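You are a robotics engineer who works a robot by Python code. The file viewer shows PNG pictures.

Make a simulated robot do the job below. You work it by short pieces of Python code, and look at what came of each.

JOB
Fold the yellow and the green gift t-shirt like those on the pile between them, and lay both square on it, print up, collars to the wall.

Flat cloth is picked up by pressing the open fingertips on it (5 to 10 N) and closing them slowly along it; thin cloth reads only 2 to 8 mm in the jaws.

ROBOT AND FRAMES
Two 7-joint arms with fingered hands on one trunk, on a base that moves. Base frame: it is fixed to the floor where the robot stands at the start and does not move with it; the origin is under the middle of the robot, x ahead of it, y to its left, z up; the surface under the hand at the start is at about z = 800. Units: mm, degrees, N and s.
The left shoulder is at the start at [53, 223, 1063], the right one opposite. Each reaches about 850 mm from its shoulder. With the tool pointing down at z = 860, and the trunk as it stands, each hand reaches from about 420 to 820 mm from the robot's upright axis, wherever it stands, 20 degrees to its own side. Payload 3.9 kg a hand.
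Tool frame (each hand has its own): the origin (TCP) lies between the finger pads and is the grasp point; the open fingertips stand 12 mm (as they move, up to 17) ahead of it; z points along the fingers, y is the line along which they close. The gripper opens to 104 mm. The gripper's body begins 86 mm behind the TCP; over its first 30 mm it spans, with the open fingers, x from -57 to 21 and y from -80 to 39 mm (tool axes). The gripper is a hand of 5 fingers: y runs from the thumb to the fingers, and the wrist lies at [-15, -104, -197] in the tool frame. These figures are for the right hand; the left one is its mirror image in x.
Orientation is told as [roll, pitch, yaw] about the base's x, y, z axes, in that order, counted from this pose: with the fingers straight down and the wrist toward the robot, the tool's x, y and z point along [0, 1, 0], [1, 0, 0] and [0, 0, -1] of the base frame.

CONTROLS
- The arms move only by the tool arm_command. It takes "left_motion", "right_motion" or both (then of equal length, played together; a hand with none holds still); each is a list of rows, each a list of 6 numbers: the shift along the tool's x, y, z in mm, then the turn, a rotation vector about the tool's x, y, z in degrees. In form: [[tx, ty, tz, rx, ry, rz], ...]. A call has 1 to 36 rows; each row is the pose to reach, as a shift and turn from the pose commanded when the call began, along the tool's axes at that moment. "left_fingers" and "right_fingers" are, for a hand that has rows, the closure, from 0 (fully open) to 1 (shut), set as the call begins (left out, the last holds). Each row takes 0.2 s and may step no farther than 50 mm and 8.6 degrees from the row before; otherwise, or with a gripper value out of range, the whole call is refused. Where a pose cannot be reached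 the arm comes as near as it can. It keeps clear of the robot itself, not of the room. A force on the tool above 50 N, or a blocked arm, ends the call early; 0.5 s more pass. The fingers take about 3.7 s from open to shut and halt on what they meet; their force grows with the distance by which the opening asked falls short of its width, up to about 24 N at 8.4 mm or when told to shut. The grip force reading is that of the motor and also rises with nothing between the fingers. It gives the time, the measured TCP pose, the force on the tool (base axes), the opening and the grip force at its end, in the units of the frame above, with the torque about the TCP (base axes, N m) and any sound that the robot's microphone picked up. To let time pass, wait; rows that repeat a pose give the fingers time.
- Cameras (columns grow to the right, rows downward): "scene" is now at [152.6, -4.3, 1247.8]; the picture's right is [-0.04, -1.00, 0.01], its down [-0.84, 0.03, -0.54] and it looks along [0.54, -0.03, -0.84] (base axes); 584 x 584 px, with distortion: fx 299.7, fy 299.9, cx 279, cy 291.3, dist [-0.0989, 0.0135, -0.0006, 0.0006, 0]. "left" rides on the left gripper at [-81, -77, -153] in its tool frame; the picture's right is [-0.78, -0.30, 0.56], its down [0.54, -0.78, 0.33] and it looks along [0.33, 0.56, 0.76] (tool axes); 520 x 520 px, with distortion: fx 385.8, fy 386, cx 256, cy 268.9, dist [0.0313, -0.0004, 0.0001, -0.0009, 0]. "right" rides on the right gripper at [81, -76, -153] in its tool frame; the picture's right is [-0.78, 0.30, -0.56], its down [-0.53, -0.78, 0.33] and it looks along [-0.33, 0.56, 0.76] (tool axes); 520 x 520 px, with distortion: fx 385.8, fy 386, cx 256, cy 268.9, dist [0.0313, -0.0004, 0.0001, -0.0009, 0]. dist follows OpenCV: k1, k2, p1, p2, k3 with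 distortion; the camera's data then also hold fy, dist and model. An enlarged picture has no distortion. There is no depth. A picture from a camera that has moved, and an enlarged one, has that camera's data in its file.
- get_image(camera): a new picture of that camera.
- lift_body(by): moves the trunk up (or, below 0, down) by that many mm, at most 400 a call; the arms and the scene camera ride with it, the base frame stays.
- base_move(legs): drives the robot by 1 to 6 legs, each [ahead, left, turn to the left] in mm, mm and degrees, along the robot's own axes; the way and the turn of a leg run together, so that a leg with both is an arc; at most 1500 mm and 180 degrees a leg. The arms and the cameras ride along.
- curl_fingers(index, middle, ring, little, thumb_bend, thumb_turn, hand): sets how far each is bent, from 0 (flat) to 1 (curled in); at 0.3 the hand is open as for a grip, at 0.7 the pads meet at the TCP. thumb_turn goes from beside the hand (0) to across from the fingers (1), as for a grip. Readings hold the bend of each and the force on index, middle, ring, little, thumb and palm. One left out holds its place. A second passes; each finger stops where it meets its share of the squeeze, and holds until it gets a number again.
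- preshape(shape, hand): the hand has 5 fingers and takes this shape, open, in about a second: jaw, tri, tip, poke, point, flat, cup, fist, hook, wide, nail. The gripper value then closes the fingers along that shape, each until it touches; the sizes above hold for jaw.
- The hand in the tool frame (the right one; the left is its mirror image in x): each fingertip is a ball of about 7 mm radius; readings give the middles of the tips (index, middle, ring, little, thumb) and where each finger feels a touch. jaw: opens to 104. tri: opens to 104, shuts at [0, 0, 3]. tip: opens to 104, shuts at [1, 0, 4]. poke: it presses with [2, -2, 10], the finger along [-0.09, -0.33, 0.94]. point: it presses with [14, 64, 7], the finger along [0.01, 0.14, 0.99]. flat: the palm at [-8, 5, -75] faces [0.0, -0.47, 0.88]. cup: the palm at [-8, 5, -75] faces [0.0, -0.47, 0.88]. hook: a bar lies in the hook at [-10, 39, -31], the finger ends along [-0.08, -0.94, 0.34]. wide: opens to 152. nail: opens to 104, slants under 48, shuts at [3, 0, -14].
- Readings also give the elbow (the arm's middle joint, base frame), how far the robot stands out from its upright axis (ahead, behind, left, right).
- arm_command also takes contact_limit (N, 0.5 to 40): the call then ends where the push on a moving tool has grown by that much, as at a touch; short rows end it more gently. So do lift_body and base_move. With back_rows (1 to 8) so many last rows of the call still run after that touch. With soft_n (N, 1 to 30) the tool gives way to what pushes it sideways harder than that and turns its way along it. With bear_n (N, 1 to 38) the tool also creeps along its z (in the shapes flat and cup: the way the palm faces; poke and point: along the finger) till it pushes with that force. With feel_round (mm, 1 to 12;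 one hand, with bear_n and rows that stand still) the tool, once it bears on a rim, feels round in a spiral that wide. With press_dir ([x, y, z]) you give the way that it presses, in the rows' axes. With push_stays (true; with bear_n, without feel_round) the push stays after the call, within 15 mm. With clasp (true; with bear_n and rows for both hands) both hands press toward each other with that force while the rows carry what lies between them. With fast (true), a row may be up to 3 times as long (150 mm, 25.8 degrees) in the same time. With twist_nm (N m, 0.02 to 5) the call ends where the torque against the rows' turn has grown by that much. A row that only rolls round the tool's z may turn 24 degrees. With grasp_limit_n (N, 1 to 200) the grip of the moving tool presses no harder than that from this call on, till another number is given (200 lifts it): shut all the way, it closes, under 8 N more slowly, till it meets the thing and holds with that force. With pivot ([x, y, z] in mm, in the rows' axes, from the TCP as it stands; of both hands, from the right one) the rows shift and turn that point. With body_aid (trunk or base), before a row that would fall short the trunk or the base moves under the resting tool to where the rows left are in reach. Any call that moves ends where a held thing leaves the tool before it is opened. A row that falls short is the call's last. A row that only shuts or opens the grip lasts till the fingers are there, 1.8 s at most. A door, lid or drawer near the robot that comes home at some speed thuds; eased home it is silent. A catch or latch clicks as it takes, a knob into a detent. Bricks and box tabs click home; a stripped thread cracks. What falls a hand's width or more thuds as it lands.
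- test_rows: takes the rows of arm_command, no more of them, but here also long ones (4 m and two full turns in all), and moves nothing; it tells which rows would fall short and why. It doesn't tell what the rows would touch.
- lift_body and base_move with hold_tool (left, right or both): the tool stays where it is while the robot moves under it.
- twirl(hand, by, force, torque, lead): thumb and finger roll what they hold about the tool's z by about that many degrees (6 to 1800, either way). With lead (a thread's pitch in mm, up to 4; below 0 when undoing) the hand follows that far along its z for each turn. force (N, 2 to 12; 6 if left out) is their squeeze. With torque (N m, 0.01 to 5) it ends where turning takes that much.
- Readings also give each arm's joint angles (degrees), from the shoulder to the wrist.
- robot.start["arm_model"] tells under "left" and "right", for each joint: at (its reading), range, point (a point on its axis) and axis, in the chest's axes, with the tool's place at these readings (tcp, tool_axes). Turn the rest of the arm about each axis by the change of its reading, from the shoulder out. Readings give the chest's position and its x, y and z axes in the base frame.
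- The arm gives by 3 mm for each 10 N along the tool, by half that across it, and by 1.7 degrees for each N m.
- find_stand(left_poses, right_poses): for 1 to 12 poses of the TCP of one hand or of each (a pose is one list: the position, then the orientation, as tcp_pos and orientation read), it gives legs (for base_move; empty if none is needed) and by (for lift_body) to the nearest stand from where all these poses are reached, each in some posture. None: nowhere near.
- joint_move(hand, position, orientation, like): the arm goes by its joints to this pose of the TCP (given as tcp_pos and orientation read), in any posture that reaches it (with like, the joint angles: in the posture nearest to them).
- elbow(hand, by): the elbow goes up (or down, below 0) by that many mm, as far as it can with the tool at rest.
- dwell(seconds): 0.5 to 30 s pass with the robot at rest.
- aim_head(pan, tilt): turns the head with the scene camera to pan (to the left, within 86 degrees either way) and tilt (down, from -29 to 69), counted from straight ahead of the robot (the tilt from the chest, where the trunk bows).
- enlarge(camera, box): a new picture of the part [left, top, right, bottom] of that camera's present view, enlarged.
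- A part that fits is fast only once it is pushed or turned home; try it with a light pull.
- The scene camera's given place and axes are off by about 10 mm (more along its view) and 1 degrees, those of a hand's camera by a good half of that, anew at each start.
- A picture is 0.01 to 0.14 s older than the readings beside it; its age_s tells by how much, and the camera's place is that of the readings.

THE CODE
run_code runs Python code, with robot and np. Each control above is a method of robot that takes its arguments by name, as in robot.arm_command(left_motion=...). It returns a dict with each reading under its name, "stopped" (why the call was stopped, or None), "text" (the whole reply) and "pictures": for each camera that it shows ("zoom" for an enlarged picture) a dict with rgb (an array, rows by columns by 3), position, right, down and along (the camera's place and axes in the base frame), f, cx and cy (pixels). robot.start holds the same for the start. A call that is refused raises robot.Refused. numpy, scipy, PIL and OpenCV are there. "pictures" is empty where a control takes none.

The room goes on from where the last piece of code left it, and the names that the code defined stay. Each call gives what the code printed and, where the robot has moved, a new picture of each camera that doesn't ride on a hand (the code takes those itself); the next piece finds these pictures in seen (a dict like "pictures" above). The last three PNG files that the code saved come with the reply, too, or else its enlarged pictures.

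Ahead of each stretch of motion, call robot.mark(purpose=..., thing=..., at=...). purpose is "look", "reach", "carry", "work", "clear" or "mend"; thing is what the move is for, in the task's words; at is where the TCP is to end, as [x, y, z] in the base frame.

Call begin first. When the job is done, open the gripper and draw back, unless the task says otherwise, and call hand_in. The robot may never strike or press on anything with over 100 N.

Request:
begin()

```text
The code runs in /workdir/runs/start0.
time_s: 0.0
left_tcp_pos: [525.3, 180.0, 1033.2]
left_orientation: [-0.1, 0.0, 0.0]
left_contact_force: [0.0, 0.0, 0.0]
left_wrist_torque: [0.0, 0.0, 0.0]
left_width: 103.7
left_finger_force: 0.0
left_shape: jaw
left_bend: [0.3, 0.3, 0.3, 0.3, 0.3, 0.97]
left_finger forces: [0.0, 0.0, 0.0, 0.1, 0.0, 0.0]
left_fingertips: [[-5.7, 57.8, 3.6], [10.8, 59.2, 3.2], [27.8, 59.4, 0.2], [42.9, 57.1, -19.4], [0.1, -59.1, 1.8]]
left_joint angles: [106.5, 44.9, -68.1, 108.0, 70.7, -96.4, 58.1]
left_elbow: [295.0, 441.0, 1104.0]
right_tcp_pos: [456.0, -214.1, 1080.2]
right_orientation: [0.0, 0.1, 0.1]
right_contact_force: [0.0, 0.0, 0.0]
right_wrist_torque: [0.0, 0.0, 0.0]
right_width: 103.7
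right_finger_force: 0.1
right_shape: jaw
right_bend: [0.3, 0.3, 0.3, 0.3, 0.3, 0.97]
right_finger forces: [0.1, 0.0, 0.0, 0.1, 0.0, 0.0]
right_fingertips: [[5.7, 57.4, 3.0], [-11.3, 58.8, 4.0], [-27.4, 58.7, 0.2], [-42.7, 57.2, -19.4], [-0.1, -58.5, 1.9]]
right_joint angles: [120.3, 54.5, -72.3, 116.4, -95.7, 98.4, -120.0]
right_elbow: [242.0, -479.0, 1145.0]
trunk travel left (down, up): [-186.0, 205.0]
robot x, y, heading: [-0.0, 1.8, 0.1]
stands out: [600.0, 420.0, 520.0, 550.0]
chest position: [15.5, -0.2, 1068.6]
chest axes: [[0.9884, 0.0, -0.152], [0.0, 1.0, 0.0002], [0.152, -0.0002, 0.9884]]
head pan, tilt: [-2.6, 48.4]
at 0 s; pictures: scene
```

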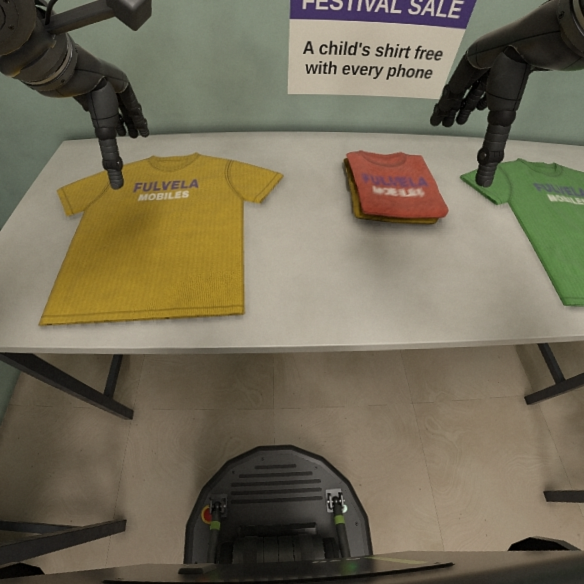

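```python
import json, cv2
from PIL import Image
print(robot.start.keys())
p=robot.start['pictures']['scene']
print({k:v for k,v in p.items() if k!='rgb'})
print(robot.start['arm_model'])
z=robot.enlarge(camera='scene',box=[325,125,475,245])
print({k:v for k,v in z['pictures']['zoom'].items() if k!='rgb'}, z['pictures']['zoom']['rgb'].shape)
Image.fromarray(z['pictures']['zoom']['rgb']).save('a.png')
l=robot.get_image(camera='left'); r=robot.get_image(camera='right')
Image.fromarray(np.hstack([l['pictures']['left']['rgb'],r['pictures']['right']['rgb']])).save('b.png')
z2=robot.enlarge(camera='scene',box=[20,100,300,380])
Image.fromarray(z2['pictures']['zoom']['rgb']).save('c.png')
print(z['text'])
```

```text
dict_keys(['stopped', 'text', 'time_s', 'left_tcp_pos', 'left_orientation', 'left_contact_force', 'left_wrist_torque', 'left_width', 'left_finger_force', 'left_shape', 'left_bend', 'left_finger forces', 'left_fingertips', 'left_joint angles', 'left_elbow', 'right_tcp_pos', 'right_orientation', 'right_contact_force', 'right_wrist_torque', 'right_width', 'right_finger_force', 'right_shape', 'right_bend', 'right_finger forces', 'right_fingertips', 'right_joint angles', 'right_elbow', 'trunk travel left (down, up)', 'robot x, y, heading', 'stands out', 'chest position', 'chest axes', 'head pan, tilt', 'pictures', 'arm_model'])
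{'position': array([ 152.6,   -4.3, 1247.8]), 'right': array([-0.045 , -0.999 ,  0.0067]), 'down': array([-0.8397,  0.0342, -0.542 ]), 'along': array([ 0.5412, -0.03  , -0.8403]), 'f': 299.7, 'cx': 279.0, 'cy': 291.3, 'fy': 299.9, 'dist': array([-0.0989,  0.0135, -0.0006,  0.0006,  0.    ]), 'model': 'radial', 'age_s': 0.042}
{'left': {'at': [106.46, 44.88, -68.08, 107.99, 70.72, -96.36, 58.08], 'range': [[-66.0, 170.0], [-23.0, 147.0], [-147.0, 147.0], [2.0, 144.0], [-164.0, 164.0], [-115.0, 115.0], [-172.0, 172.0]], 'point': [[38.0, 153.8, 0.4], [38.1, 223.3, 0.4], [104.8, 292.6, 20.2], [271.0, 441.3, 77.4], [314.8, 369.1, 128.7], [373.6, 195.7, 222.3], [413.1, 195.6, 184.1]], 'axis': [[0.0, -1.0, 0.0002], [-0.285, 0.0002, 0.9585], [-0.6793, -0.7056, -0.2018], [0.5169, -0.2648, -0.8141], [-0.2858, 0.843, -0.4556], [-0.591, -0.5293, -0.6087], [-0.718, 0.0014, 0.696]], 'slides': [False, False, False, False, False, False, False], 'tcp': [507.2, 180.4, 43.6], 'tool_axes': [[0.0006, 1.0, -0.0014], [0.988, -0.0004, 0.1546], [0.1546, -0.0015, -0.988]]}, 'right': {'at': [120.31, 54.47, -72.34, 116.35, -95.7, 98.41, -119.97], 'range': [[-66.0, 170.0], [-23.0, 147.0], [-147.0, 147.0], [2.0, 144.0], [-164.0, 164.0], [-115.0, 115.0], [-172.0, 172.0]], 'point': [[38.0, -153.3, 0.4], [38.0, -222.8, 0.5], [87.3, -302.8, 29.4], [212.5, -478.4, 109.9], [249.2, -405.0, 165.1], [298.4, -228.7, 258.7], [337.8, -228.7, 220.3]], 'axis': [[0.0, -1.0, 0.0002], [0.5061, -0.0002, -0.8625], [0.5011, -0.8138, 0.2943], [-0.6952, -0.1761, 0.6969], [0.2394, 0.8575, 0.4554], [-0.6054, 0.4985, -0.6205], [0.7159, 0.0004, -0.6982]], 'slides': [False, False, False, False, False, False, False], 'tcp': [431.6, -213.7, 79.6], 'tool_axes': [[-0.0011, 1.0, -0.0005], [0.9884, 0.0012, 0.1516], [0.1516, -0.0003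, -0.9884]]}}
{'position': array([ 152.6,   -4.3, 1247.8]), 'right': array([-0.045 , -0.999 ,  0.0067]), 'down': array([-0.8397,  0.0342, -0.542 ]), 'along': array([ 0.5412, -0.03  , -0.8403]), 'f': 1060.3, 'cx': -163.6, 'cy': 690.9, 'age_s': 0.042} (584, 584, 3)
3.54 times; it has an f, cx and cy of its own
at 0 s; pictures: a.png, b.png, c.png
```

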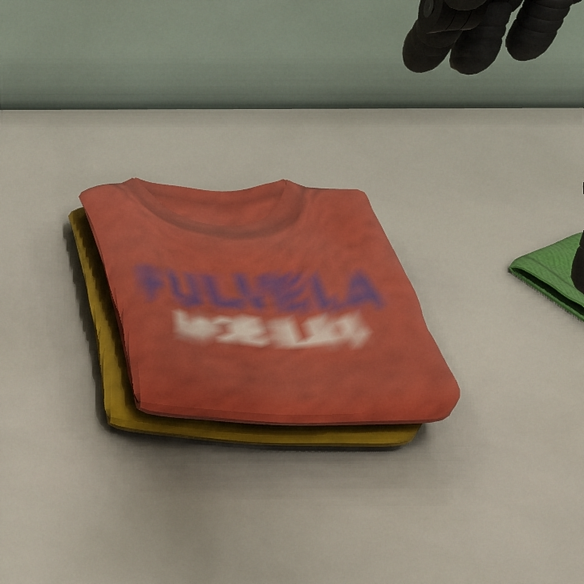

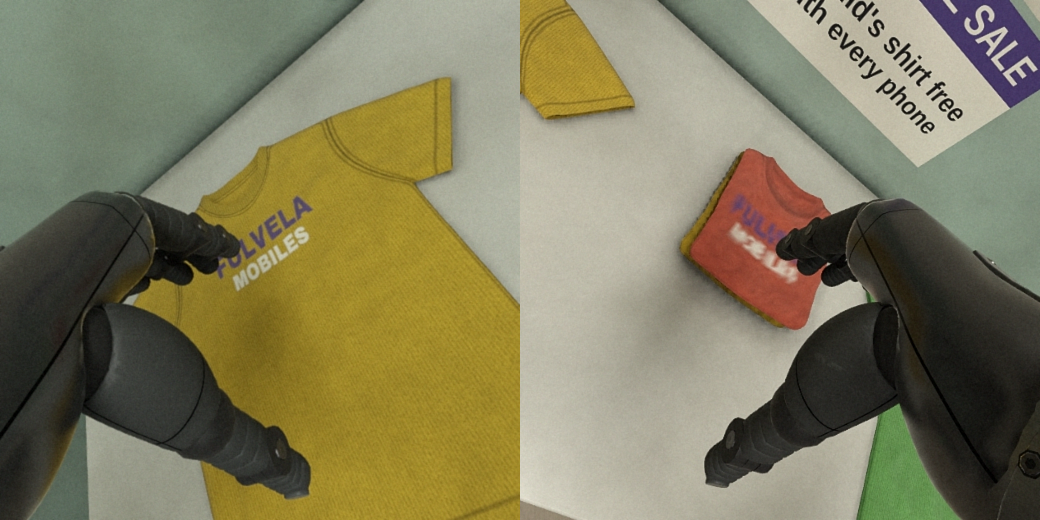

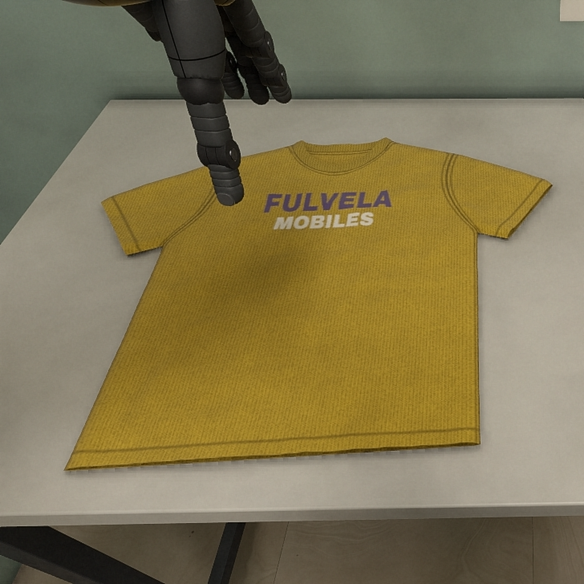

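```python
def proj(p,P):
    P=np.asarray(P,float); d=P-p['position']
    x=d@p['right']; y=d@p['down']; zz=d@p['along']
    zz=np.where(zz>1,zz,np.nan)
    a=x/zz; b=y/zz
    if 'dist' in p and p['dist'] is not None:
        k1,k2,p1,p2,k3=p['dist']; r2=a*a+b*b
        s=1+k1*r2+k2*r2*r2+k3*r2**3
        a,b=a*s+2*p1*a*b+p2*(r2+2*a*a), b*s+p1*(r2+2*b*b)+2*p2*a*b
    return np.stack([p['f']*a+p['cx'], p.get('fy',p['f'])*b+p['cy']],-1)
def ray(p,uv):
    u,v=uv
    a=(u-p['cx'])/p['f']; b=(v-p['cy'])/p.get('fy',p['f'])
    if 'dist' in p and p['dist'] is not None:
        k1,k2,p1,p2,k3=p['dist']; a0,b0=a,b
        for i in range(30):
            r2=a*a+b*b; s=1+k1*r2+k2*r2*r2+k3*r2**3
            a=(a0-(2*p1*a*b+p2*(r2+2*a*a)))/s; b=(b0-(p1*(r2+2*b*b)+2*p2*a*b))/s
    d=a*p['right']+b*p['down']+p['along']
    return d/np.linalg.norm(d)
def onz(p,uv,z=800):
    d=ray(p,uv); t=(z-p['position'][2])/d[2]
    return p['position']+t*d
def tri(obs):
    A=np.zeros((3,3)); b=np.zeros(3)
    for p,uv in obs:
        d=ray(p,uv); M=np.eye(3)-np.outer(d,d); A+=M; b+=M@p['position']
    X=np.linalg.solve(A,b)
    return X,[float(np.linalg.norm(np.cross(X-p['position'],ray(p,uv)))) for p,uv in obs]
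def top(p,xr,yr,z=800,s=1.0,grid=50,name=None):
    # image: up=+x, left=+y
    xs=np.arange(xr[1],xr[0],-1/s); ys=np.arange(yr[1],yr[0],-1/s)
    X,Y=np.meshgrid(xs,ys,indexing='ij')
    uv=proj(p,np.stack([X,Y,np.full_like(X,z)],-1)).astype(np.float32)
    uv=np.nan_to_num(uv,nan=-10)
    im=cv2.remap(np.ascontiguousarray(p['rgb']),uv[...,0],uv[...,1],cv2.INTER_CUBIC)
    if grid:
        ov=im.copy()
        for x in np.arange(np.ceil(xr[0]/grid)*grid,xr[1],grid):
            r_=int(round((xr[1]-x)*s)); cv2.line(ov,(0,r_),(im.shape[1],r_),(0,255,255),1)
        for y in np.arange(np.ceil(yr[0]/grid)*grid,yr[1],grid):
            c_=int(round((yr[1]-y)*s)); cv2.line(ov,(c_,0),(c_,im.shape[0]),(0,255,255),1)
        im=cv2.addWeighted(im,0.75,ov,0.25,0)
        for x in np.arange(np.ceil(xr[0]/grid)*grid,xr[1],grid):
            r_=int(round((xr[1]-x)*s)); cv2.putText(im,str(int(x)),(2,r_-2),cv2.FONT_HERSHEY_SIMPLEX,0.4,(255,255,255),1,cv2.LINE_AA)
        for y in np.arange(np.ceil(yr[0]/grid)*grid,yr[1],grid):
            c_=int(round((yr[1]-y)*s)); cv2.putText(im,str(int(y)),(c_+2,12),cv2.FONT_HERSHEY_SIMPLEX,0.4,(255,255,255),1,cv2.LINE_AA)
    if name: Image.fromarray(im).save(name)
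    return im
S0=robot.start['pictures']['scene']; L0=l['pictures']['left']; R0=r['pictures']['right']
top(S0,(250,950),(-900,650),s=0.8,grid=100,name='a.png')
top(L0,(300,900),(-100,600),s=1.2,name='b.png')
top(R0,(300,900),(-650,100),s=1.2,name='c.png')
```

```text
at 0 s; pictures: a.png, b.png, c.png
```

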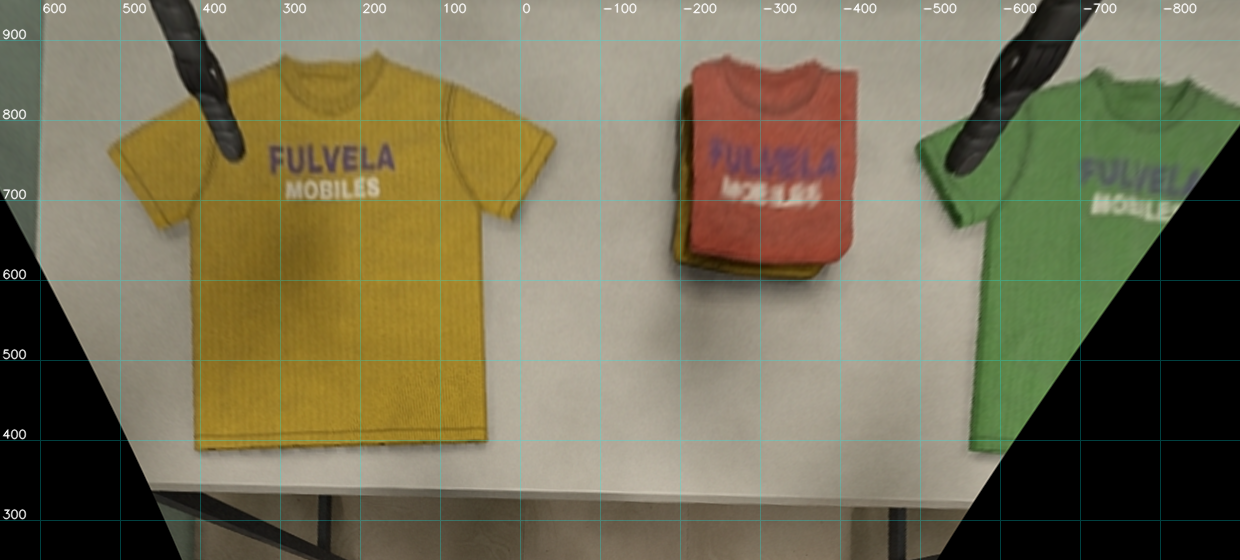

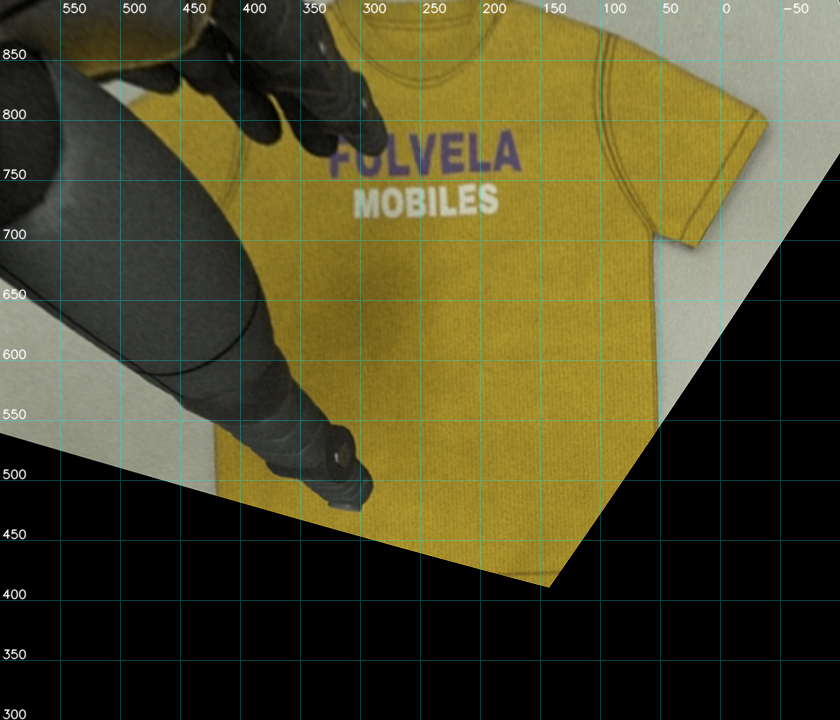

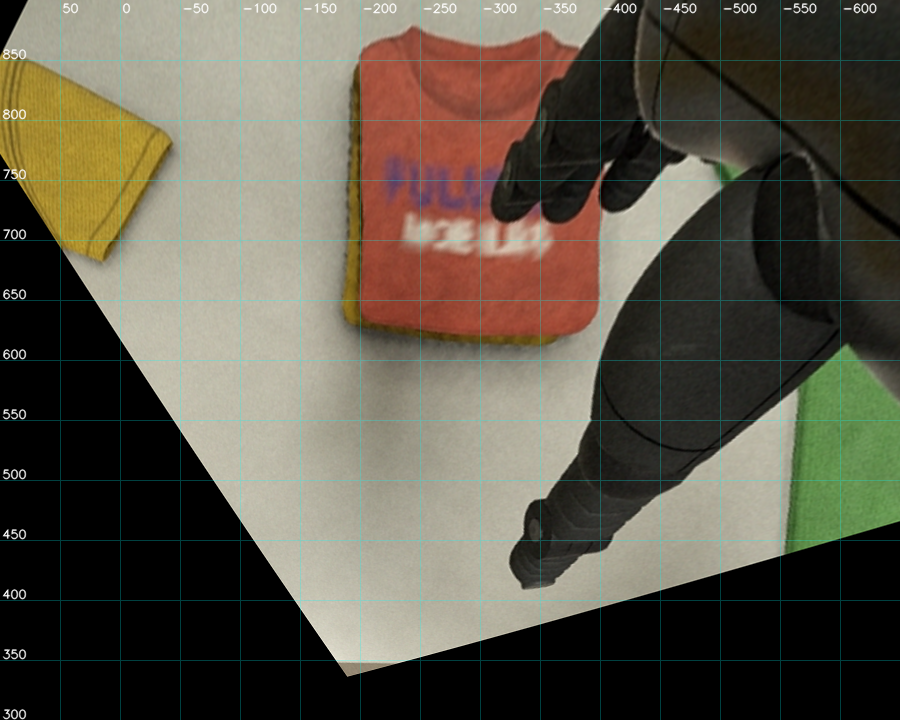

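```python
import time
def Z(cam,box):
    return robot.enlarge(camera=cam,box=box)['pictures']['zoom']
za=Z('scene',[335,140,425,230]); zb=Z('right',[150,135,350,335]); zc=Z('scene',[160,270,260,370]); zd=Z('scene',[450,150,584,310])
ze=Z('right',[150,190,260,300]); zf=Z('left',[370,60,500,190])
def sv(name,*ims):
    h=max(i.shape[0] for i in ims)
    Image.fromarray(np.hstack([np.pad(i,((0,h-i.shape[0]),(0,0),(0,0))) for i in ims])).save(name)
sv('a.png',za['rgb'],zb['rgb']); sv('b.png',zc['rgb'],zd['rgb']); sv('c.png',ze['rgb'],zf['rgb'])
print(onz(S0,(280,445),250),onz(S0,(280,445),300), onz(S0,(280,445),200))
for uv in [(0,348),(300,347),(583,335),(65,141),(300,132),(583,143)]: print(uv,onz(S0,uv,800).round())
for uv in [(130,418),(125,525),(527,402),(545,495)]: print(uv,onz(S0,uv,20).round())
```

```text
[239.98059153 -17.80125414 250.        ] [235.6019289  -17.12470302 300.        ] [244.35925417 -18.47780526 200.        ]
(0, 348) [344. 464. 800.]
(300, 347) [334. -49. 800.]
(583, 335) [ 324. -566.  800.]
(65, 141) [991. 585. 800.]
(300, 132) [ 973. -104.  800.]
(583, 143) [  971. -1029.   800.]
(130, 418) [371. 568.  20.]
(125, 525) [  8. 525.  20.]
(527, 402) [  342. -1074.    20.]
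(545, 495) [  -1. -998.   20.]
at 0 s; pictures: a.png, b.png, c.png
```

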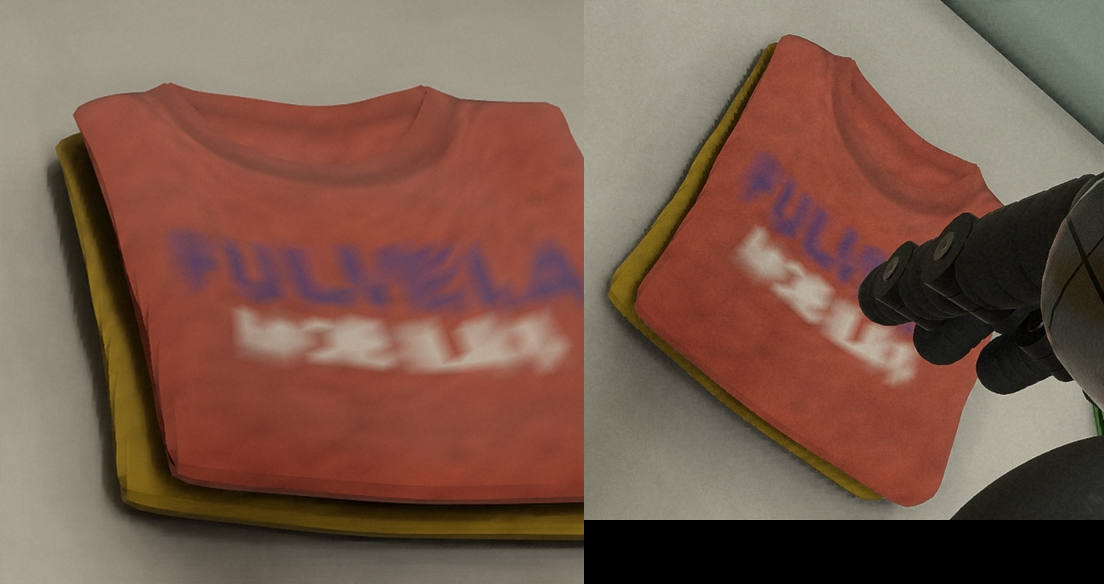

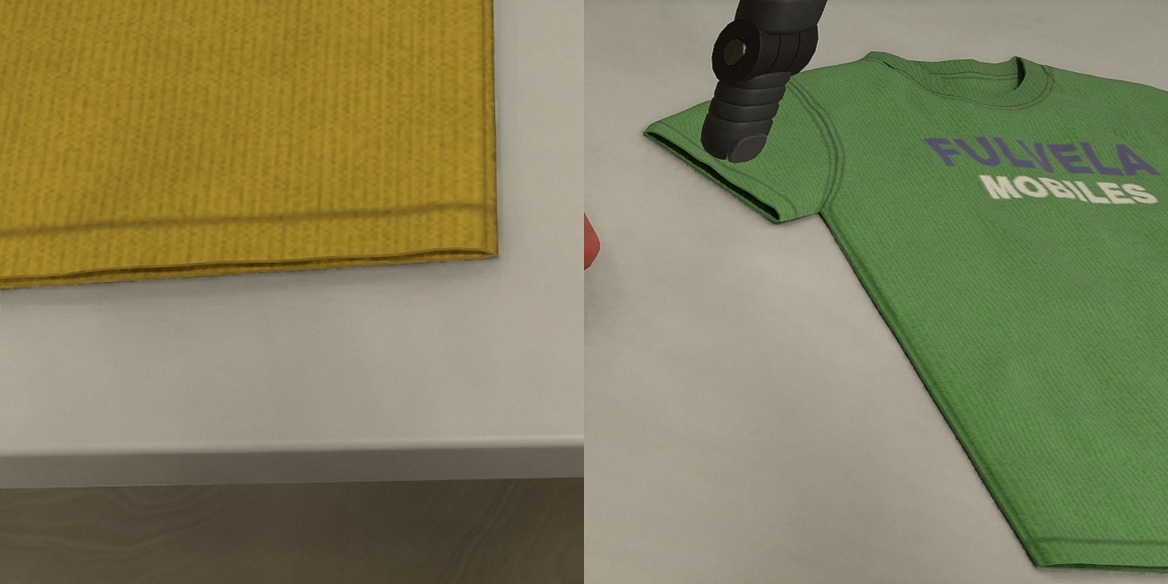

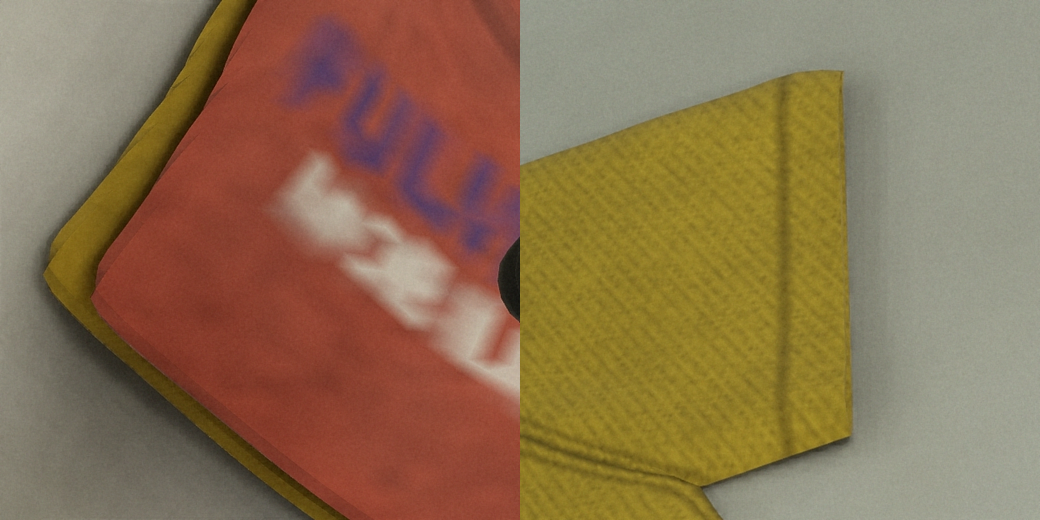

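```python
# pile features: (scene zoom z, right zoom zb)
zs=z['pictures']['zoom']
pairs={'neckL':((134,179),(852-584,57)),'neckR':((286,180),(976-584,164)),'shL':((80,194),(783-584,36)),'nearL':((136,408),(637-584,306)),'nearR':((447,416),(915-584,503)),'yelNearL':((109,427),(610-584,293))}
for k,(a,b) in pairs.items():
    X,e=tri([(zs,a),(zb,b)]); print(k,X.round(),np.round(e,1), onz(zs,a,825).round(), onz(zb,b,825).round())
print('shR',onz(zs,(362,191),825).round(),'nearR',onz(zs,(460,395),825).round())
zy=z2['pictures']['zoom']
Y={'hemL':(64,469),'hemR':(480,443),'pitR':(478,233),'slvRlo':(508,237),'slvRhi':(552,184),'shR':(455,153),'neckR':(386,138),'neckL':(301,141),'slvLhi':(102,201),'slvLlo':(127,254),'pitL':(163,246)}
for k,v in Y.items(): print(k,onz(zy,v,802).round())
print('slvRhi',tri([(zy,Y['slvRhi']),(zf,(843-520,71))]), tri([(zy,Y['slvRhi']),(R0,(634-520,105))]),tri([(zf,(843-520,71)),(R0,(634-520,105))]))
print('slvRlo',tri([(zy,Y['slvRlo']),(zf,(851-520,437))]), tri([(zy,Y['slvRlo']),(R0,(546-520,119))]),tri([(zf,(851-520,437)),(R0,(546-520,119))]))
for k,v in {'slvLhi':(644,133),'slvLlo':(776,221),'pitL':(820,213),'hemL':(1036,567),'neckL':(872,52),'neckR':(1020,57)}.items(): print('green',k,onz(zd,(v[0]-584,v[1]),802).round())
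```

```text
neckL [ 850. -243.  821.] [5.6 5.6] [ 837. -244.  825.] [ 851. -238.  825.]
neckR [ 847. -349.  820.] [6.8 6.8] [ 832. -349.  825.] [ 846. -342.  825.]
shL [ 816. -198.  831.] [4.3 4.3] [ 821. -204.  825.] [ 827. -196.  825.]
nearL [ 628. -204.  812.] [3.4 3.4] [ 611. -200.  825.] [ 622. -199.  825.]
nearR [ 625. -392.  801.] [6.1 6.1] [ 598. -377.  825.] [ 614. -373.  825.]
yelNearL [ 639. -194.  788.] [4.9 4.9] [ 596. -182.  825.] [ 620. -185.  825.]
shR [ 818. -398.  825.] nearR [ 615. -391.  825.]
hemL [387. 405. 802.]
hemR [398.  40. 802.]
pitR [682.  47. 802.]
slvRlo [673.  11. 802.]
slvRhi [771. -46. 802.]
shR [842.  81. 802.]
neckR [880. 177. 802.]
neckL [877. 292. 802.]
slvLhi [758. 513. 802.]
slvLlo [661. 448. 802.]
pitL [673. 411. 802.]
slvRhi (array([826.55597623, -51.38616   , 764.37513271]), [2.3729724135833132, 2.3729724135833252]) (array([782.33571376, -44.32840786, 797.27651062]), [3.471592230275313, 3.4715922302752595]) (array([793.7289437 , -40.76551308, 795.92858043]), [4.894079137532392, 4.894079137532303])
slvRlo (array([714.29412761,  12.90183334, 766.73380363]), [0.4531758295471325, 0.45317582954698954]) (array([684.93481916,  13.17730856, 794.3173163 ]), [2.2527636399515227, 2.252763639951583]) (array([697.05189829,  18.1583393 , 786.40376708]), [3.8337404150296437, 3.833740415029682])
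green slvLhi [ 761. -491.  802.]
green slvLlo [ 662. -545.  802.]
green pitL [ 669. -579.  802.]
green hemL [ 385. -557.  802.]
green neckL [ 858. -717.  802.]
green neckR [ 847. -834.  802.]
at 0 s; pictures: none, as the robot has not moved
```

```python
from scipy.spatial.transform import Rotation as Rot
from scipy.optimize import least_squares
R0T=np.array([[0,1,0],[1,0,0],[0,0,-1]],float).T
def o2R(o): return Rot.from_euler('xyz',o,degrees=True).as_matrix()@R0T
def R2o(R): return Rot.from_matrix(R@R0T.T).as_euler('xyz',degrees=True)
AM=robot.start['arm_model']
def rodr(a,t):
    K=np.array([[0,-a[2],a[1]],[a[2],0,-a[0]],[-a[1],a[0],0]]); return np.eye(3)+np.sin(t)*K+(1-np.cos(t))*K@K
def fk(h,q,pts=False):
    m=AM[h]; R=np.eye(3); t=np.zeros(3); P=[]
    for i in range(7):
        a=np.array(m['axis'][i]); a/=np.linalg.norm(a); p=np.array(m['point'][i])
        P.append(R@p+t)
        Ri=rodr(a,np.radians(q[i]-m['at'][i])); t=t+R@(p-Ri@p); R=R@Ri
    out=(R@np.array(m['tcp'])+t, R@np.array(m['tool_axes']).T)
    return out+(np.array(P),) if pts else out
CH0=(np.array(robot.start['chest position']),np.array(robot.start['chest axes']).T)
def chest(bx=0,by=0,hd=0,dz=0,ch=None):
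    ch=ch or CH0
    Rz=rodr(np.array([0,0,1.]),np.radians(hd)); return (Rz@ch[0]+np.array([bx,by,dz]),Rz@ch[1])
def ik(h,pos,o,ch,q0=None,w=0.02):
    m=AM[h]; rg=np.array(m['range']); q0=np.array(m['at'] if q0 is None else q0,float)
    p=ch[1].T@(np.array(pos,float)-ch[0]); R=ch[1].T@(o2R(o) if np.ndim(o)==1 else o)
    def f(q):
        t,Rq=fk(h,q); return np.r_[t-p,200*Rot.from_matrix(Rq@R.T).as_rotvec(),w*(q-q0)]
    s=least_squares(f,np.clip(q0,rg[:,0]+3.1,rg[:,1]-3.1),bounds=(rg[:,0]+3,rg[:,1]-3))
    e=np.linalg.norm(s.fun[:6]); P=fk(h,s.x,True)[2]
    return s.x,e,ch[1]@P[3]+ch[0]
for h in ['left','right']:
    t,R=fk(h,AM[h]['at']); print(CH0[1]@t+CH0[0],R2o(CH0[1]@R))
np.set_printoptions(suppress=True,linewidth=160)
for bx in [0,60,120]:
  for name,h,x,yaw in [('L far','left',835,-90),('R near','right',415,90),('L far0','left',835,-45),('R near0','right',415,45)]:
    for dy in [-100,0,100]:
      for zz in [810,1150]:
        q,e,el=ik(h,[x,dy,zz],[0,0,yaw],chest(bx))
        print(bx,name,dy,zz,'err %.0f'%e,q.round(),el.round())
print(onz(S0,(15,372),0),onz(S0,(0,418),0))
```

```text
[ 523.44368  180.19128 1034.63592] [-0.07380196 -0.15073018 -0.02314148]
[ 454.19264 -213.91592 1081.6307 ] [-0.00655635  0.02264948  0.06683251]
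0 L far -100 810 err 137 [ 90. -14. -55.   7.  88. -49. -80.] [ 366.  130. 1027.]
0 L far -100 1150 err 163 [116. -12. -54.   7.  93. -62. -67.] [ 353.  139. 1167.]
0 L far 0 810 err 121 [ 91.  -7. -53.   7.  88. -56. -86.] [ 375.  170. 1030.]
0 L far 0 1150 err 150 [117.  -5. -59.   7.  98. -69. -72.] [ 359.  178. 1173.]
0 L far 100 810 err 114 [ 91.   1. -56.   7.  93. -61. -91.] [ 380.  211. 1033.]
0 L far 100 1150 err 144 [117.   2. -55.   7.  93. -75. -77.] [ 361.  218. 1177.]
0 R near -100 810 err 50 [ 131.   35. -144.  126. -107.   12. -169.] [ 294. -401. 1198.]
0 R near -100 1150 err 65 [  97.   23.  -27.  102.  -76.  112. -169.] [ 359. -342. 1075.]
0 R near 0 810 err 31 [ 133.   15. -144.  118.  -92.    1. -169.] [ 328. -294. 1228.]
0 R near 0 1150 err 51 [  99.    8.  -30.   96.  -87.  112. -169.] [ 379. -258. 1081.]
0 R near 100 810 err 25 [ 119.    9. -124.  106.  -90.   19. -169.] [ 363. -261. 1165.]
0 R near 100 1150 err 49 [ 106.    2.  -44.   88.  -90.   98. -169.] [ 377. -220. 1118.]
0 L far0 -100 810 err 96 [ 89. -16. -60.   7.  72. -35. -29.] [ 361.  116. 1023.]
0 L far0 -100 1150 err 122 [116. -15. -59.   7.  78. -52. -21.] [ 347.  122. 1168.]
0 L far0 0 810 err 75 [ 90.  -9. -60.   7.  79. -40. -38.] [ 372.  157. 1026.]
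0 L far0 0 1150 err 104 [117.  -8. -59.   7.  80. -58. -28.] [ 356.  162. 1175.]
0 L far0 100 810 err 65 [ 91.  -1. -58.   7.  83. -46. -47.] [ 379.  201. 1028.]
0 L far0 100 1150 err 96 [118.  -0. -59.   7.  82. -63. -36.] [ 360.  205. 1180.]
0 R near0 -100 810 err 0 [  88.   53.  -90.  129. -122.   57. -142.] [ 262. -473. 1023.]
0 R near0 -100 1150 err 0 [ 120.   40.  -60.  105.  -78.   93. -152.] [ 293. -421. 1167.]
0 R near0 0 810 err 0 [  88.   33.  -90.  124. -129.   65. -129.] [ 333. -387. 1011.]
0 R near0 0 1150 err 0 [ 122.   25.  -64.  100.  -83.   90. -143.] [ 329. -345. 1193.]
0 R near0 100 810 err 0 [  90.   15.  -92.  112. -130.   68. -121.] [ 371. -287. 1012.]
0 R near0 100 1150 err 0 [ 125.    9.  -67.   89.  -88.   88. -138.] [ 343. -256. 1213.]
60 L far -100 810 err 96 [ 90. -15. -52.   7.  85. -56. -78.] [ 425.  126. 1030.]
60 L far -100 1150 err 126 [117. -13. -48.   7.  88. -70. -64.] [ 408.  136. 1177.]
60 L far 0 810 err 79 [ 91.  -7. -56.   7.  90. -64. -84.] [ 435.  168. 1033.]
60 L far 0 1150 err 112 [118.  -5. -51.   7.  90. -78. -69.] [ 415.  177. 1184.]
60 L far 100 810 err 72 [ 92.   1. -55.   7.  91. -70. -90.] [ 440.  213. 1035.]
60 L far 100 1150 err 107 [119.   2. -56.   7.  95. -84. -75.] [ 417.  219. 1187.]
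60 R near -100 810 err 33 [ 132.   38. -144.  134. -107.   14. -169.] [ 342. -416. 1197.]
60 R near -100 1150 err 30 [  98.   24.  -26.  107.  -69.  112. -169.] [ 416. -348. 1078.]
60 R near 0 810 err 8 [ 135.   14. -144.  123. -161.   -3.  -98.] [ 381. -292. 1239.]
60 R near 0 1150 err 15 [  99.    8.  -30.  101.  -81.  112. -169.] [ 439. -258. 1085.]
60 R near 100 810 err 3 [ 116.   12. -118.  112.  -91.   24. -169.] [ 426. -272. 1150.]
60 R near 100 1150 err 16 [ 103.   -4.  -37.   92.  -90.  106. -169.] [ 437. -190. 1104.]
60 L far0 -100 810 err 52 [ 90. -17. -62.   7.  74. -42. -27.] [ 419.  109. 1027.]
60 L far0 -100 1150 err 84 [119. -16. -57.   7.  77. -60. -19.] [ 401.  117. 1181.]
60 L far0 0 810 err 32 [ 91.  -9. -58.   7.  77. -49. -37.] [ 432.  154. 1031.]
60 L far0 0 1150 err 66 [120.  -8. -61.   7.  83. -67. -27.] [ 410.  160. 1188.]
60 L far0 100 810 err 22 [ 91.  -1. -56.   7.  81. -54. -46.] [ 439.  203. 1032.]
60 L far0 100 1150 err 58 [120.  -0. -57.   7.  81. -72. -34.] [ 414.  205. 1192.]
60 R near0 -100 810 err 1 [  87.   56.  -91.  141. -129.   61. -133.] [ 308. -484. 1021.]
60 R near0 -100 1150 err 0 [ 123.   43.  -58.  115.  -73.   94. -143.] [ 338. -434. 1175.]
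60 R near0 0 810 err 0 [  87.   33.  -91.  134. -134.   72. -119.] [ 393. -385. 1004.]
60 R near0 0 1150 err 0 [ 125.   26.  -62.  110.  -79.   91. -133.] [ 379. -352. 1207.]
60 R near0 100 810 err 0 [  89.   13.  -93.  122. -135.   75. -112.] [ 432. -277. 1007.]
60 R near0 100 1150 err 0 [ 127.   10.  -65.   99.  -85.   89. -128.] [ 395. -260. 1228.]
120 L far -100 810 err 56 [ 91. -16. -52.   7.  85. -64. -76.] [ 483.  120. 1033.]
120 L far -100 1150 err 90 [119. -14. -49.   7.  89. -79. -61.] [ 463.  131. 1188.]
120 L far 0 810 err 39 [ 91.  -7. -52.   7.  87. -72. -82.] [ 495.  166. 1034.]
120 L far 0 1150 err 76 [120.  -6. -48.   7.  89. -87. -67.] [ 471.  174. 1193.]
120 L far 100 810 err 32 [ 92.   1. -51.   7.  87. -79. -89.] [ 500.  214. 1035.]
120 L far 100 1150 err 70 [120.   2. -50.   7.  89. -94. -73.] [ 473.  219. 1196.]
120 R near -100 810 err 16 [ 133.   42. -144.  141. -108.   17. -169.] [ 392. -431. 1192.]
120 R near -100 1150 err 0 [ 101.   27.  -27.  113.  -61.  109. -169.] [ 467. -366. 1094.]
120 R near 0 810 err 0 [ 101.   36. -105.  133. -105.   42. -169.] [ 449. -401. 1068.]
120 R near 0 1150 err 0 [ 113.   22.  -47.  109.  -64.   92. -169.] [ 470. -332. 1151.]
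120 R near 100 810 err 0 [  87.   17.  -91.  122. -112.   57. -163.] [ 485. -302.  998.]
120 R near 100 1150 err 0 [ 117.    8.  -54.   99.  -71.   87. -167.] [ 480. -250. 1177.]
120 L far0 -100 810 err 11 [ 91. -19. -64.   7.  75. -50. -25.] [ 477.  102. 1033.]
120 L far0 -100 1150 err 49 [121. -17. -53.   7.  74. -70. -18.] [ 453.  111. 1194.]
120 L far0 0 810 err 0 [ 87.   1. -67.  32.  77. -57. -20.] [ 496.  210. 1006.]
120 L far0 0 1150 err 30 [122.  -9. -57.   7.  80. -77. -25.] [ 464.  156. 1201.]
120 L far0 100 810 err 0 [ 85.  15. -65.  42.  80. -60. -25.] [487. 288. 995.]
120 L far0 100 1150 err 22 [122.  -0. -57.   7.  81. -82. -33.] [ 469.  204. 1204.]
120 R near0 -100 810 err 42 [ 104.   53. -110.  141. -121.   52. -129.] [ 385. -474. 1076.]
120 R near0 -100 1150 err 0 [ 127.   45.  -54.  123.  -66.   94. -134.] [ 384. -441. 1189.]
120 R near0 0 810 err 12 [  89.   28.  -95.  141. -136.   78. -109.] [ 467. -361. 1011.]
120 R near0 0 1150 err 0 [ 130.   26.  -59.  117.  -74.   92. -123.] [ 427. -352. 1227.]
120 R near0 100 810 err 0 [  88.    8.  -95.  130. -138.   83. -102.] [ 494. -252. 1003.]
120 R near0 100 1150 err 0 [ 131.    9.  -63.  106.  -82.   90. -119.] [ 443. -256. 1248.]
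[ 569.18577646 1168.08962921    0.        ] [ 366.600697   1159.80261149    0.        ]
at 0 s; pictures: none, as the robot has not moved
```

```python
ST=dict(robot.start)
CMD={h:(np.array(ST[h+'_tcp_pos'],float),o2R(ST[h+'_orientation'])) for h in ['left','right']}
def asR(o): return o2R(o) if np.ndim(o)==1 else np.array(o)
def rows_for(h,poses,ref=None):
    p0,Rr=ref or CMD[h]; out=[]
    for p,o in poses:
        R=asR(o)
        out.append([float(v) for v in np.r_[Rr.T@(np.array(p,float)-p0),Rot.from_matrix(Rr.T@R).as_rotvec(degrees=True)]])
    return out
def Rz(a): return rodr(np.array([0,0,1.]),np.radians(a))
def Rx(a): return rodr(np.array([1.,0,0]),np.radians(a))
def Ry(a): return rodr(np.array([0,1.,0]),np.radians(a))
def hyp(poses,bx,by,hd,dz=0):
    return [(Rz(-hd)@(np.array(p,float)-[bx,by,dz]),Rz(-hd)@asR(o)) for p,o in poses]
def test(Lp,Rp):
    kw={}
    if Lp: kw['left_motion']=rows_for('left',Lp)
    if Rp: kw['right_motion']=rows_for('right',Rp)
    try: return robot.test_rows(**kw)
    except robot.Refused as e: return {'text':'REF '+str(e)}
def ori(yaw,lean=0,side=0):
    # lean>0: wrist leans to -x (toward robot); side>0: wrist leans to +y
    return Rx(-side)@Ry(-lean)@Rz(yaw)@R0T
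print(ori(0,20)[:,2], ori(0,0,20)[:,2])
yf=133
for bx in [100,140,180]:
  for by in [100,160]:
    Lp=[([845,yf,900],ori(-90,15)),([845,yf,810],ori(-90,15))]
    Rp=[([425,yf,900],ori(90)),([425,yf,810],ori(90))]
    t=test(hyp(Lp,bx,by,0),hyp(Rp,bx,by,0)); print(bx,by,t['text'])
print(t.keys())
```

```text
[ 0.34202014  0.         -0.93969262] [ 0.         -0.34202014 -0.93969262]
100 100 left hand would fall short: row 1, 2 (row 1: the arm is stretched; short by 25.0 mm and 8.0 degrees; the last pose is in reach with the trunk moved by -100.0 mm; with body_aid the robot looks for a place from which the rows are in reach)
right hand would fall short: row 1 (row 1: joint 7 at its end (1 is at the shoulder); short by 5.0 mm and 2.0 degrees; another posture of the arm reaches the last pose; with body_aid the robot looks for a place from which the rows are in reach)
left fingertips at the last pose, as now bent (base frame): [[739.0, -25.0, 807.0], [756.0, -26.0, 810.0], [771.0, -27.0, 819.0], [781.0, -24.0, 841.0], [745.0, 92.0, 809.0]]
right fingertips at the last pose, as now bent (base frame): [[318.0, 91.0, 808.0], [335.0, 92.0, 807.0], [352.0, 92.0, 811.0], [367.0, 90.0, 830.0], [324.0, -26.0, 809.0]]
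100 160 left hand would fall short: row 1, 2 (row 1: the arm is stretched; short by 36.0 mm and 9.0 degrees; the last pose is in reach with the trunk moved by -100.0 mm; with body_aid the robot looks for a place from which the rows are in reach)
right hand would fall short: row 1, 2 (row 1: joint 7 at its end (1 is at the shoulder); short by 28.0 mm and 11.0 degrees; another posture of the arm reaches the last pose; with body_aid the robot looks for a place from which the rows are in reach)
left fingertips at the last pose, as now bent (base frame): [[739.0, -85.0, 807.0], [756.0, -86.0, 810.0], [771.0, -87.0, 819.0], [781.0, -84.0, 841.0], [745.0, 32.0, 809.0]]
right fingertips at the last pose, as now bent (base frame): [[318.0, 31.0, 808.0], [335.0, 32.0, 807.0], [352.0, 32.0, 811.0], [367.0, 30.0, 830.0], [324.0, -86.0, 809.0]]
140 100 every row is in reach
left fingertips at the last pose, as now bent (base frame): [[699.0, -25.0, 807.0], [716.0, -26.0, 810.0], [731.0, -27.0, 819.0], [741.0, -24.0, 841.0], [705.0, 92.0, 809.0]]
right fingertips at the last pose, as now bent (base frame): [[278.0, 91.0, 808.0], [295.0, 92.0, 807.0], [312.0, 92.0, 811.0], [327.0, 90.0, 830.0], [284.0, -26.0, 809.0]]
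140 160 every row is in reach
left fingertips at the last pose, as now bent (base frame): [[699.0, -85.0, 807.0], [716.0, -86.0, 810.0], [731.0, -87.0, 819.0], [741.0, -84.0, 841.0], [705.0, 32.0, 809.0]]
right fingertips at the last pose, as now bent (base frame): [[278.0, 31.0, 808.0], [295.0, 32.0, 807.0], [312.0, 32.0, 811.0], [327.0, 30.0, 830.0], [284.0, -86.0, 809.0]]
180 100 every row is in reach
left fingertips at the last pose, as now bent (base frame): [[659.0, -25.0, 807.0], [676.0, -26.0, 810.0], [691.0, -27.0, 819.0], [701.0, -24.0, 841.0], [665.0, 92.0, 809.0]]
right fingertips at the last pose, as now bent (base frame): [[238.0, 91.0, 808.0], [255.0, 92.0, 807.0], [272.0, 92.0, 811.0], [287.0, 90.0, 830.0], [244.0, -26.0, 809.0]]
180 160 right hand would fall short: row 1, 2 (row 1: joint 4 at its end (1 is at the shoulder); short by 62.0 mm and 16.0 degrees; the last pose is in reach with the trunk moved by 50.0 mm; with body_aid the robot looks for a place from which the rows are in reach)
left fingertips at the last pose, as now bent (base frame): [[659.0, -85.0, 807.0], [676.0, -86.0, 810.0], [691.0, -87.0, 818.0], [701.0, -84.0, 841.0], [665.0, 32.0, 809.0]]
right fingertips at the last pose, as now bent (base frame): [[238.0, 31.0, 808.0], [255.0, 32.0, 807.0], [272.0, 32.0, 811.0], [287.0, 30.0, 830.0], [244.0, -86.0, 809.0]]
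dict_keys(['stopped', 'text', 'right hand would fall short', 'left fingertips at the last pose, as now bent (base frame)', 'right fingertips at the last pose, as now bent (base frame)', 'pictures'])
at 0 s; pictures: scene
```

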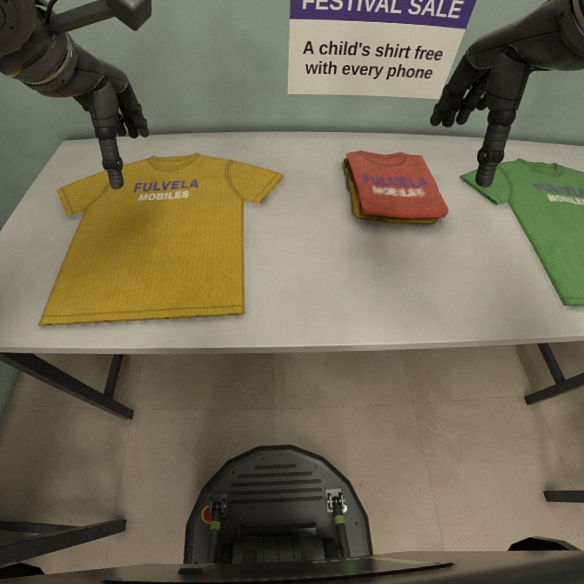

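```python
robot.mark(purpose='look',thing='green t-shirt and the room beside the table',at=[456,-214,1080])
r1=robot.aim_head(pan=-48,tilt=45)
S1=robot.get_image(camera='scene')['pictures']['scene']
Z1=Z('scene',[120,100,400,380])
robot.mark(purpose='look',thing='yellow t-shirt and the room beside the table',at=[525,180,1033])
r2=robot.aim_head(pan=30,tilt=48)
S2=robot.get_image(camera='scene')['pictures']['scene']
sv('a.png',S1['rgb'],Z1['rgb'])
top(S1,(-200,1000),(-1400,-100),s=0.8,grid=100,name='b.png')
print(r2['text'])
```

```text
time_s: 3.4
left_tcp_pos: [525.4, 179.8, 1033.1]
left_orientation: [-0.1, 0.0, 0.0]
left_contact_force: [0.0, 0.1, 0.0]
left_wrist_torque: [-0.02, 0.0, 0.0]
left_width: 103.7
left_finger_force: 0.3
left_shape: jaw
left_bend: [0.3, 0.3, 0.3, 0.3, 0.3, 0.97]
left_finger forces: [0.1, 0.0, 0.1, 0.0, 0.0, 0.1]
left_fingertips: [[-5.7, 57.8, 3.6], [10.8, 59.2, 3.2], [27.8, 59.4, 0.2], [42.9, 57.1, -19.4], [0.1, -59.1, 1.8]]
left_joint angles: [106.5, 44.8, -68.1, 107.9, 70.7, -96.4, 58.1]
left_elbow: [295.0, 441.0, 1104.0]
right_tcp_pos: [456.2, -214.3, 1080.1]
right_orientation: [0.0, 0.2, 0.1]
right_contact_force: [0.1, 0.0, 0.1]
right_wrist_torque: [0.0, 0.02, 0.0]
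right_width: 103.7
right_finger_force: 0.1
right_shape: jaw
right_bend: [0.3, 0.3, 0.3, 0.3, 0.3, 0.97]
right_finger forces: [0.0, 0.0, 0.1, 0.0, 0.1, 0.1]
right_fingertips: [[5.7, 57.4, 3.0], [-11.3, 58.8, 4.0], [-27.4, 58.7, 0.2], [-42.7, 57.2, -19.4], [-0.1, -58.5, 1.9]]
right_joint angles: [120.3, 54.5, -72.3, 116.3, -95.7, 98.4, -120.0]
right_elbow: [242.0, -479.0, 1145.0]
trunk travel left (down, up): [-186.0, 205.0]
robot x, y, heading: [-0.0, 1.8, 0.1]
stands out: [600.0, 420.0, 520.0, 550.0]
chest position: [15.5, -0.2, 1068.6]
chest axes: [[0.9884, 0.0, -0.152], [0.0, 1.0, 0.0002], [0.152, -0.0002, 0.9884]]
head pan, tilt: [30.0, 48.1]
at 3 s; pictures: scene, a.png, b.png
```

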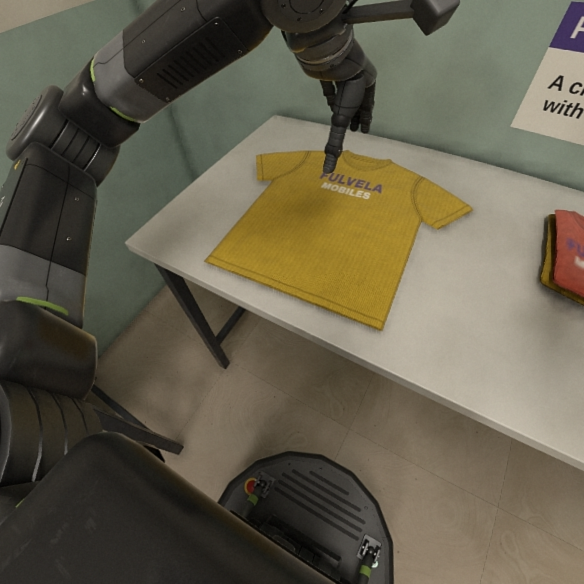

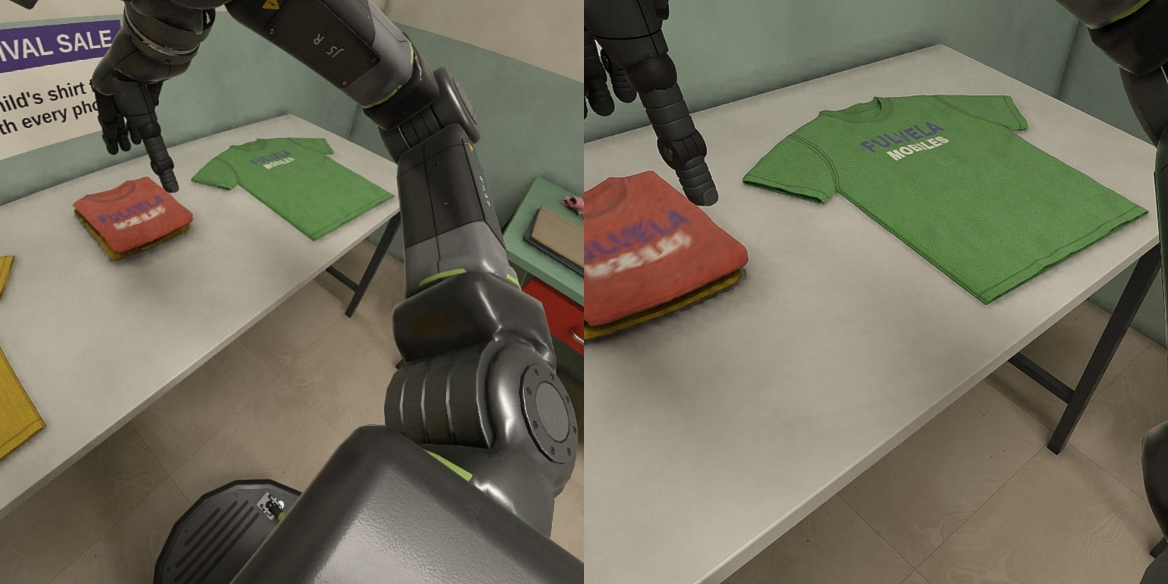

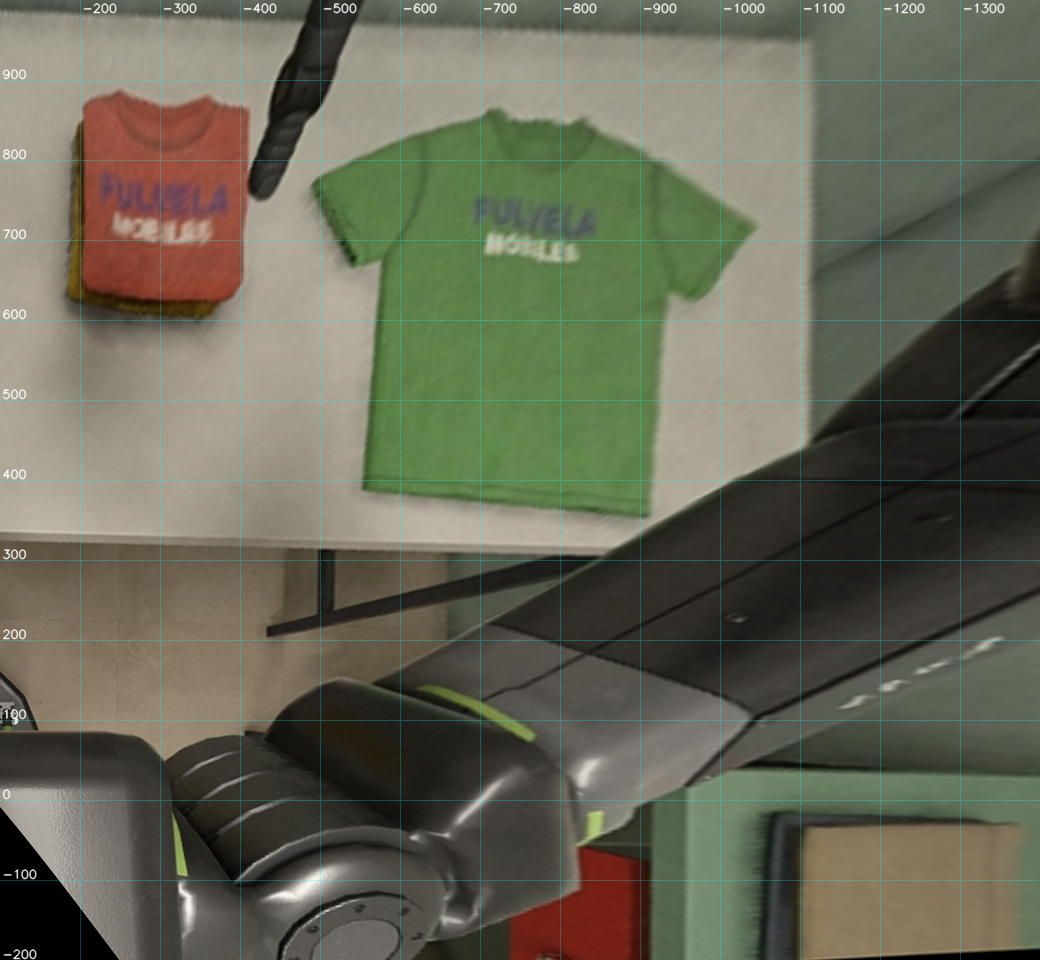

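```python
Z2=Z('scene',[195,110,485,400])
Z2t=Z('scene',[290,90,390,190])
def draw(p,pts,col=(255,0,0),im=None,r=None):
    im=p['rgb'].copy() if im is None else im
    for P in pts:
        uv=proj(p,P)
        if np.all(np.isfinite(uv)):
            rr=3 if r is None else max(1,int(round(p['f']*r/((np.array(P)-p['position'])@p['along']))))
            cv2.circle(im,(int(round(uv[0]*4)),int(round(uv[1]*4))),rr*4,col,1,cv2.LINE_AA,2)
    return im
def tips(st,h):
    return np.array(st[h+'_tcp_pos'])+np.array(st[h+'_fingertips'])@o2R(st[h+'_orientation']).T
sv('a.png',Z2['rgb'],draw(Z2t,tips(r2,'left'),r=7))
sv('b.png',draw(zy,tips(ST,'left'),r=7),draw(Z1,tips(ST,'right'),r=7))
sv('c.png',draw(L0,tips(ST,'left'),r=7),draw(R0,tips(ST,'right'),r=7))
print(onz(S0,(185,555),250),onz(S0,(371,555),250))
```

```text
[-34.28463416 250.02810637 250.        ] [ -56.54877529 -248.3381224   250.        ]
at 3 s; pictures: a.png, b.png, c.png
```

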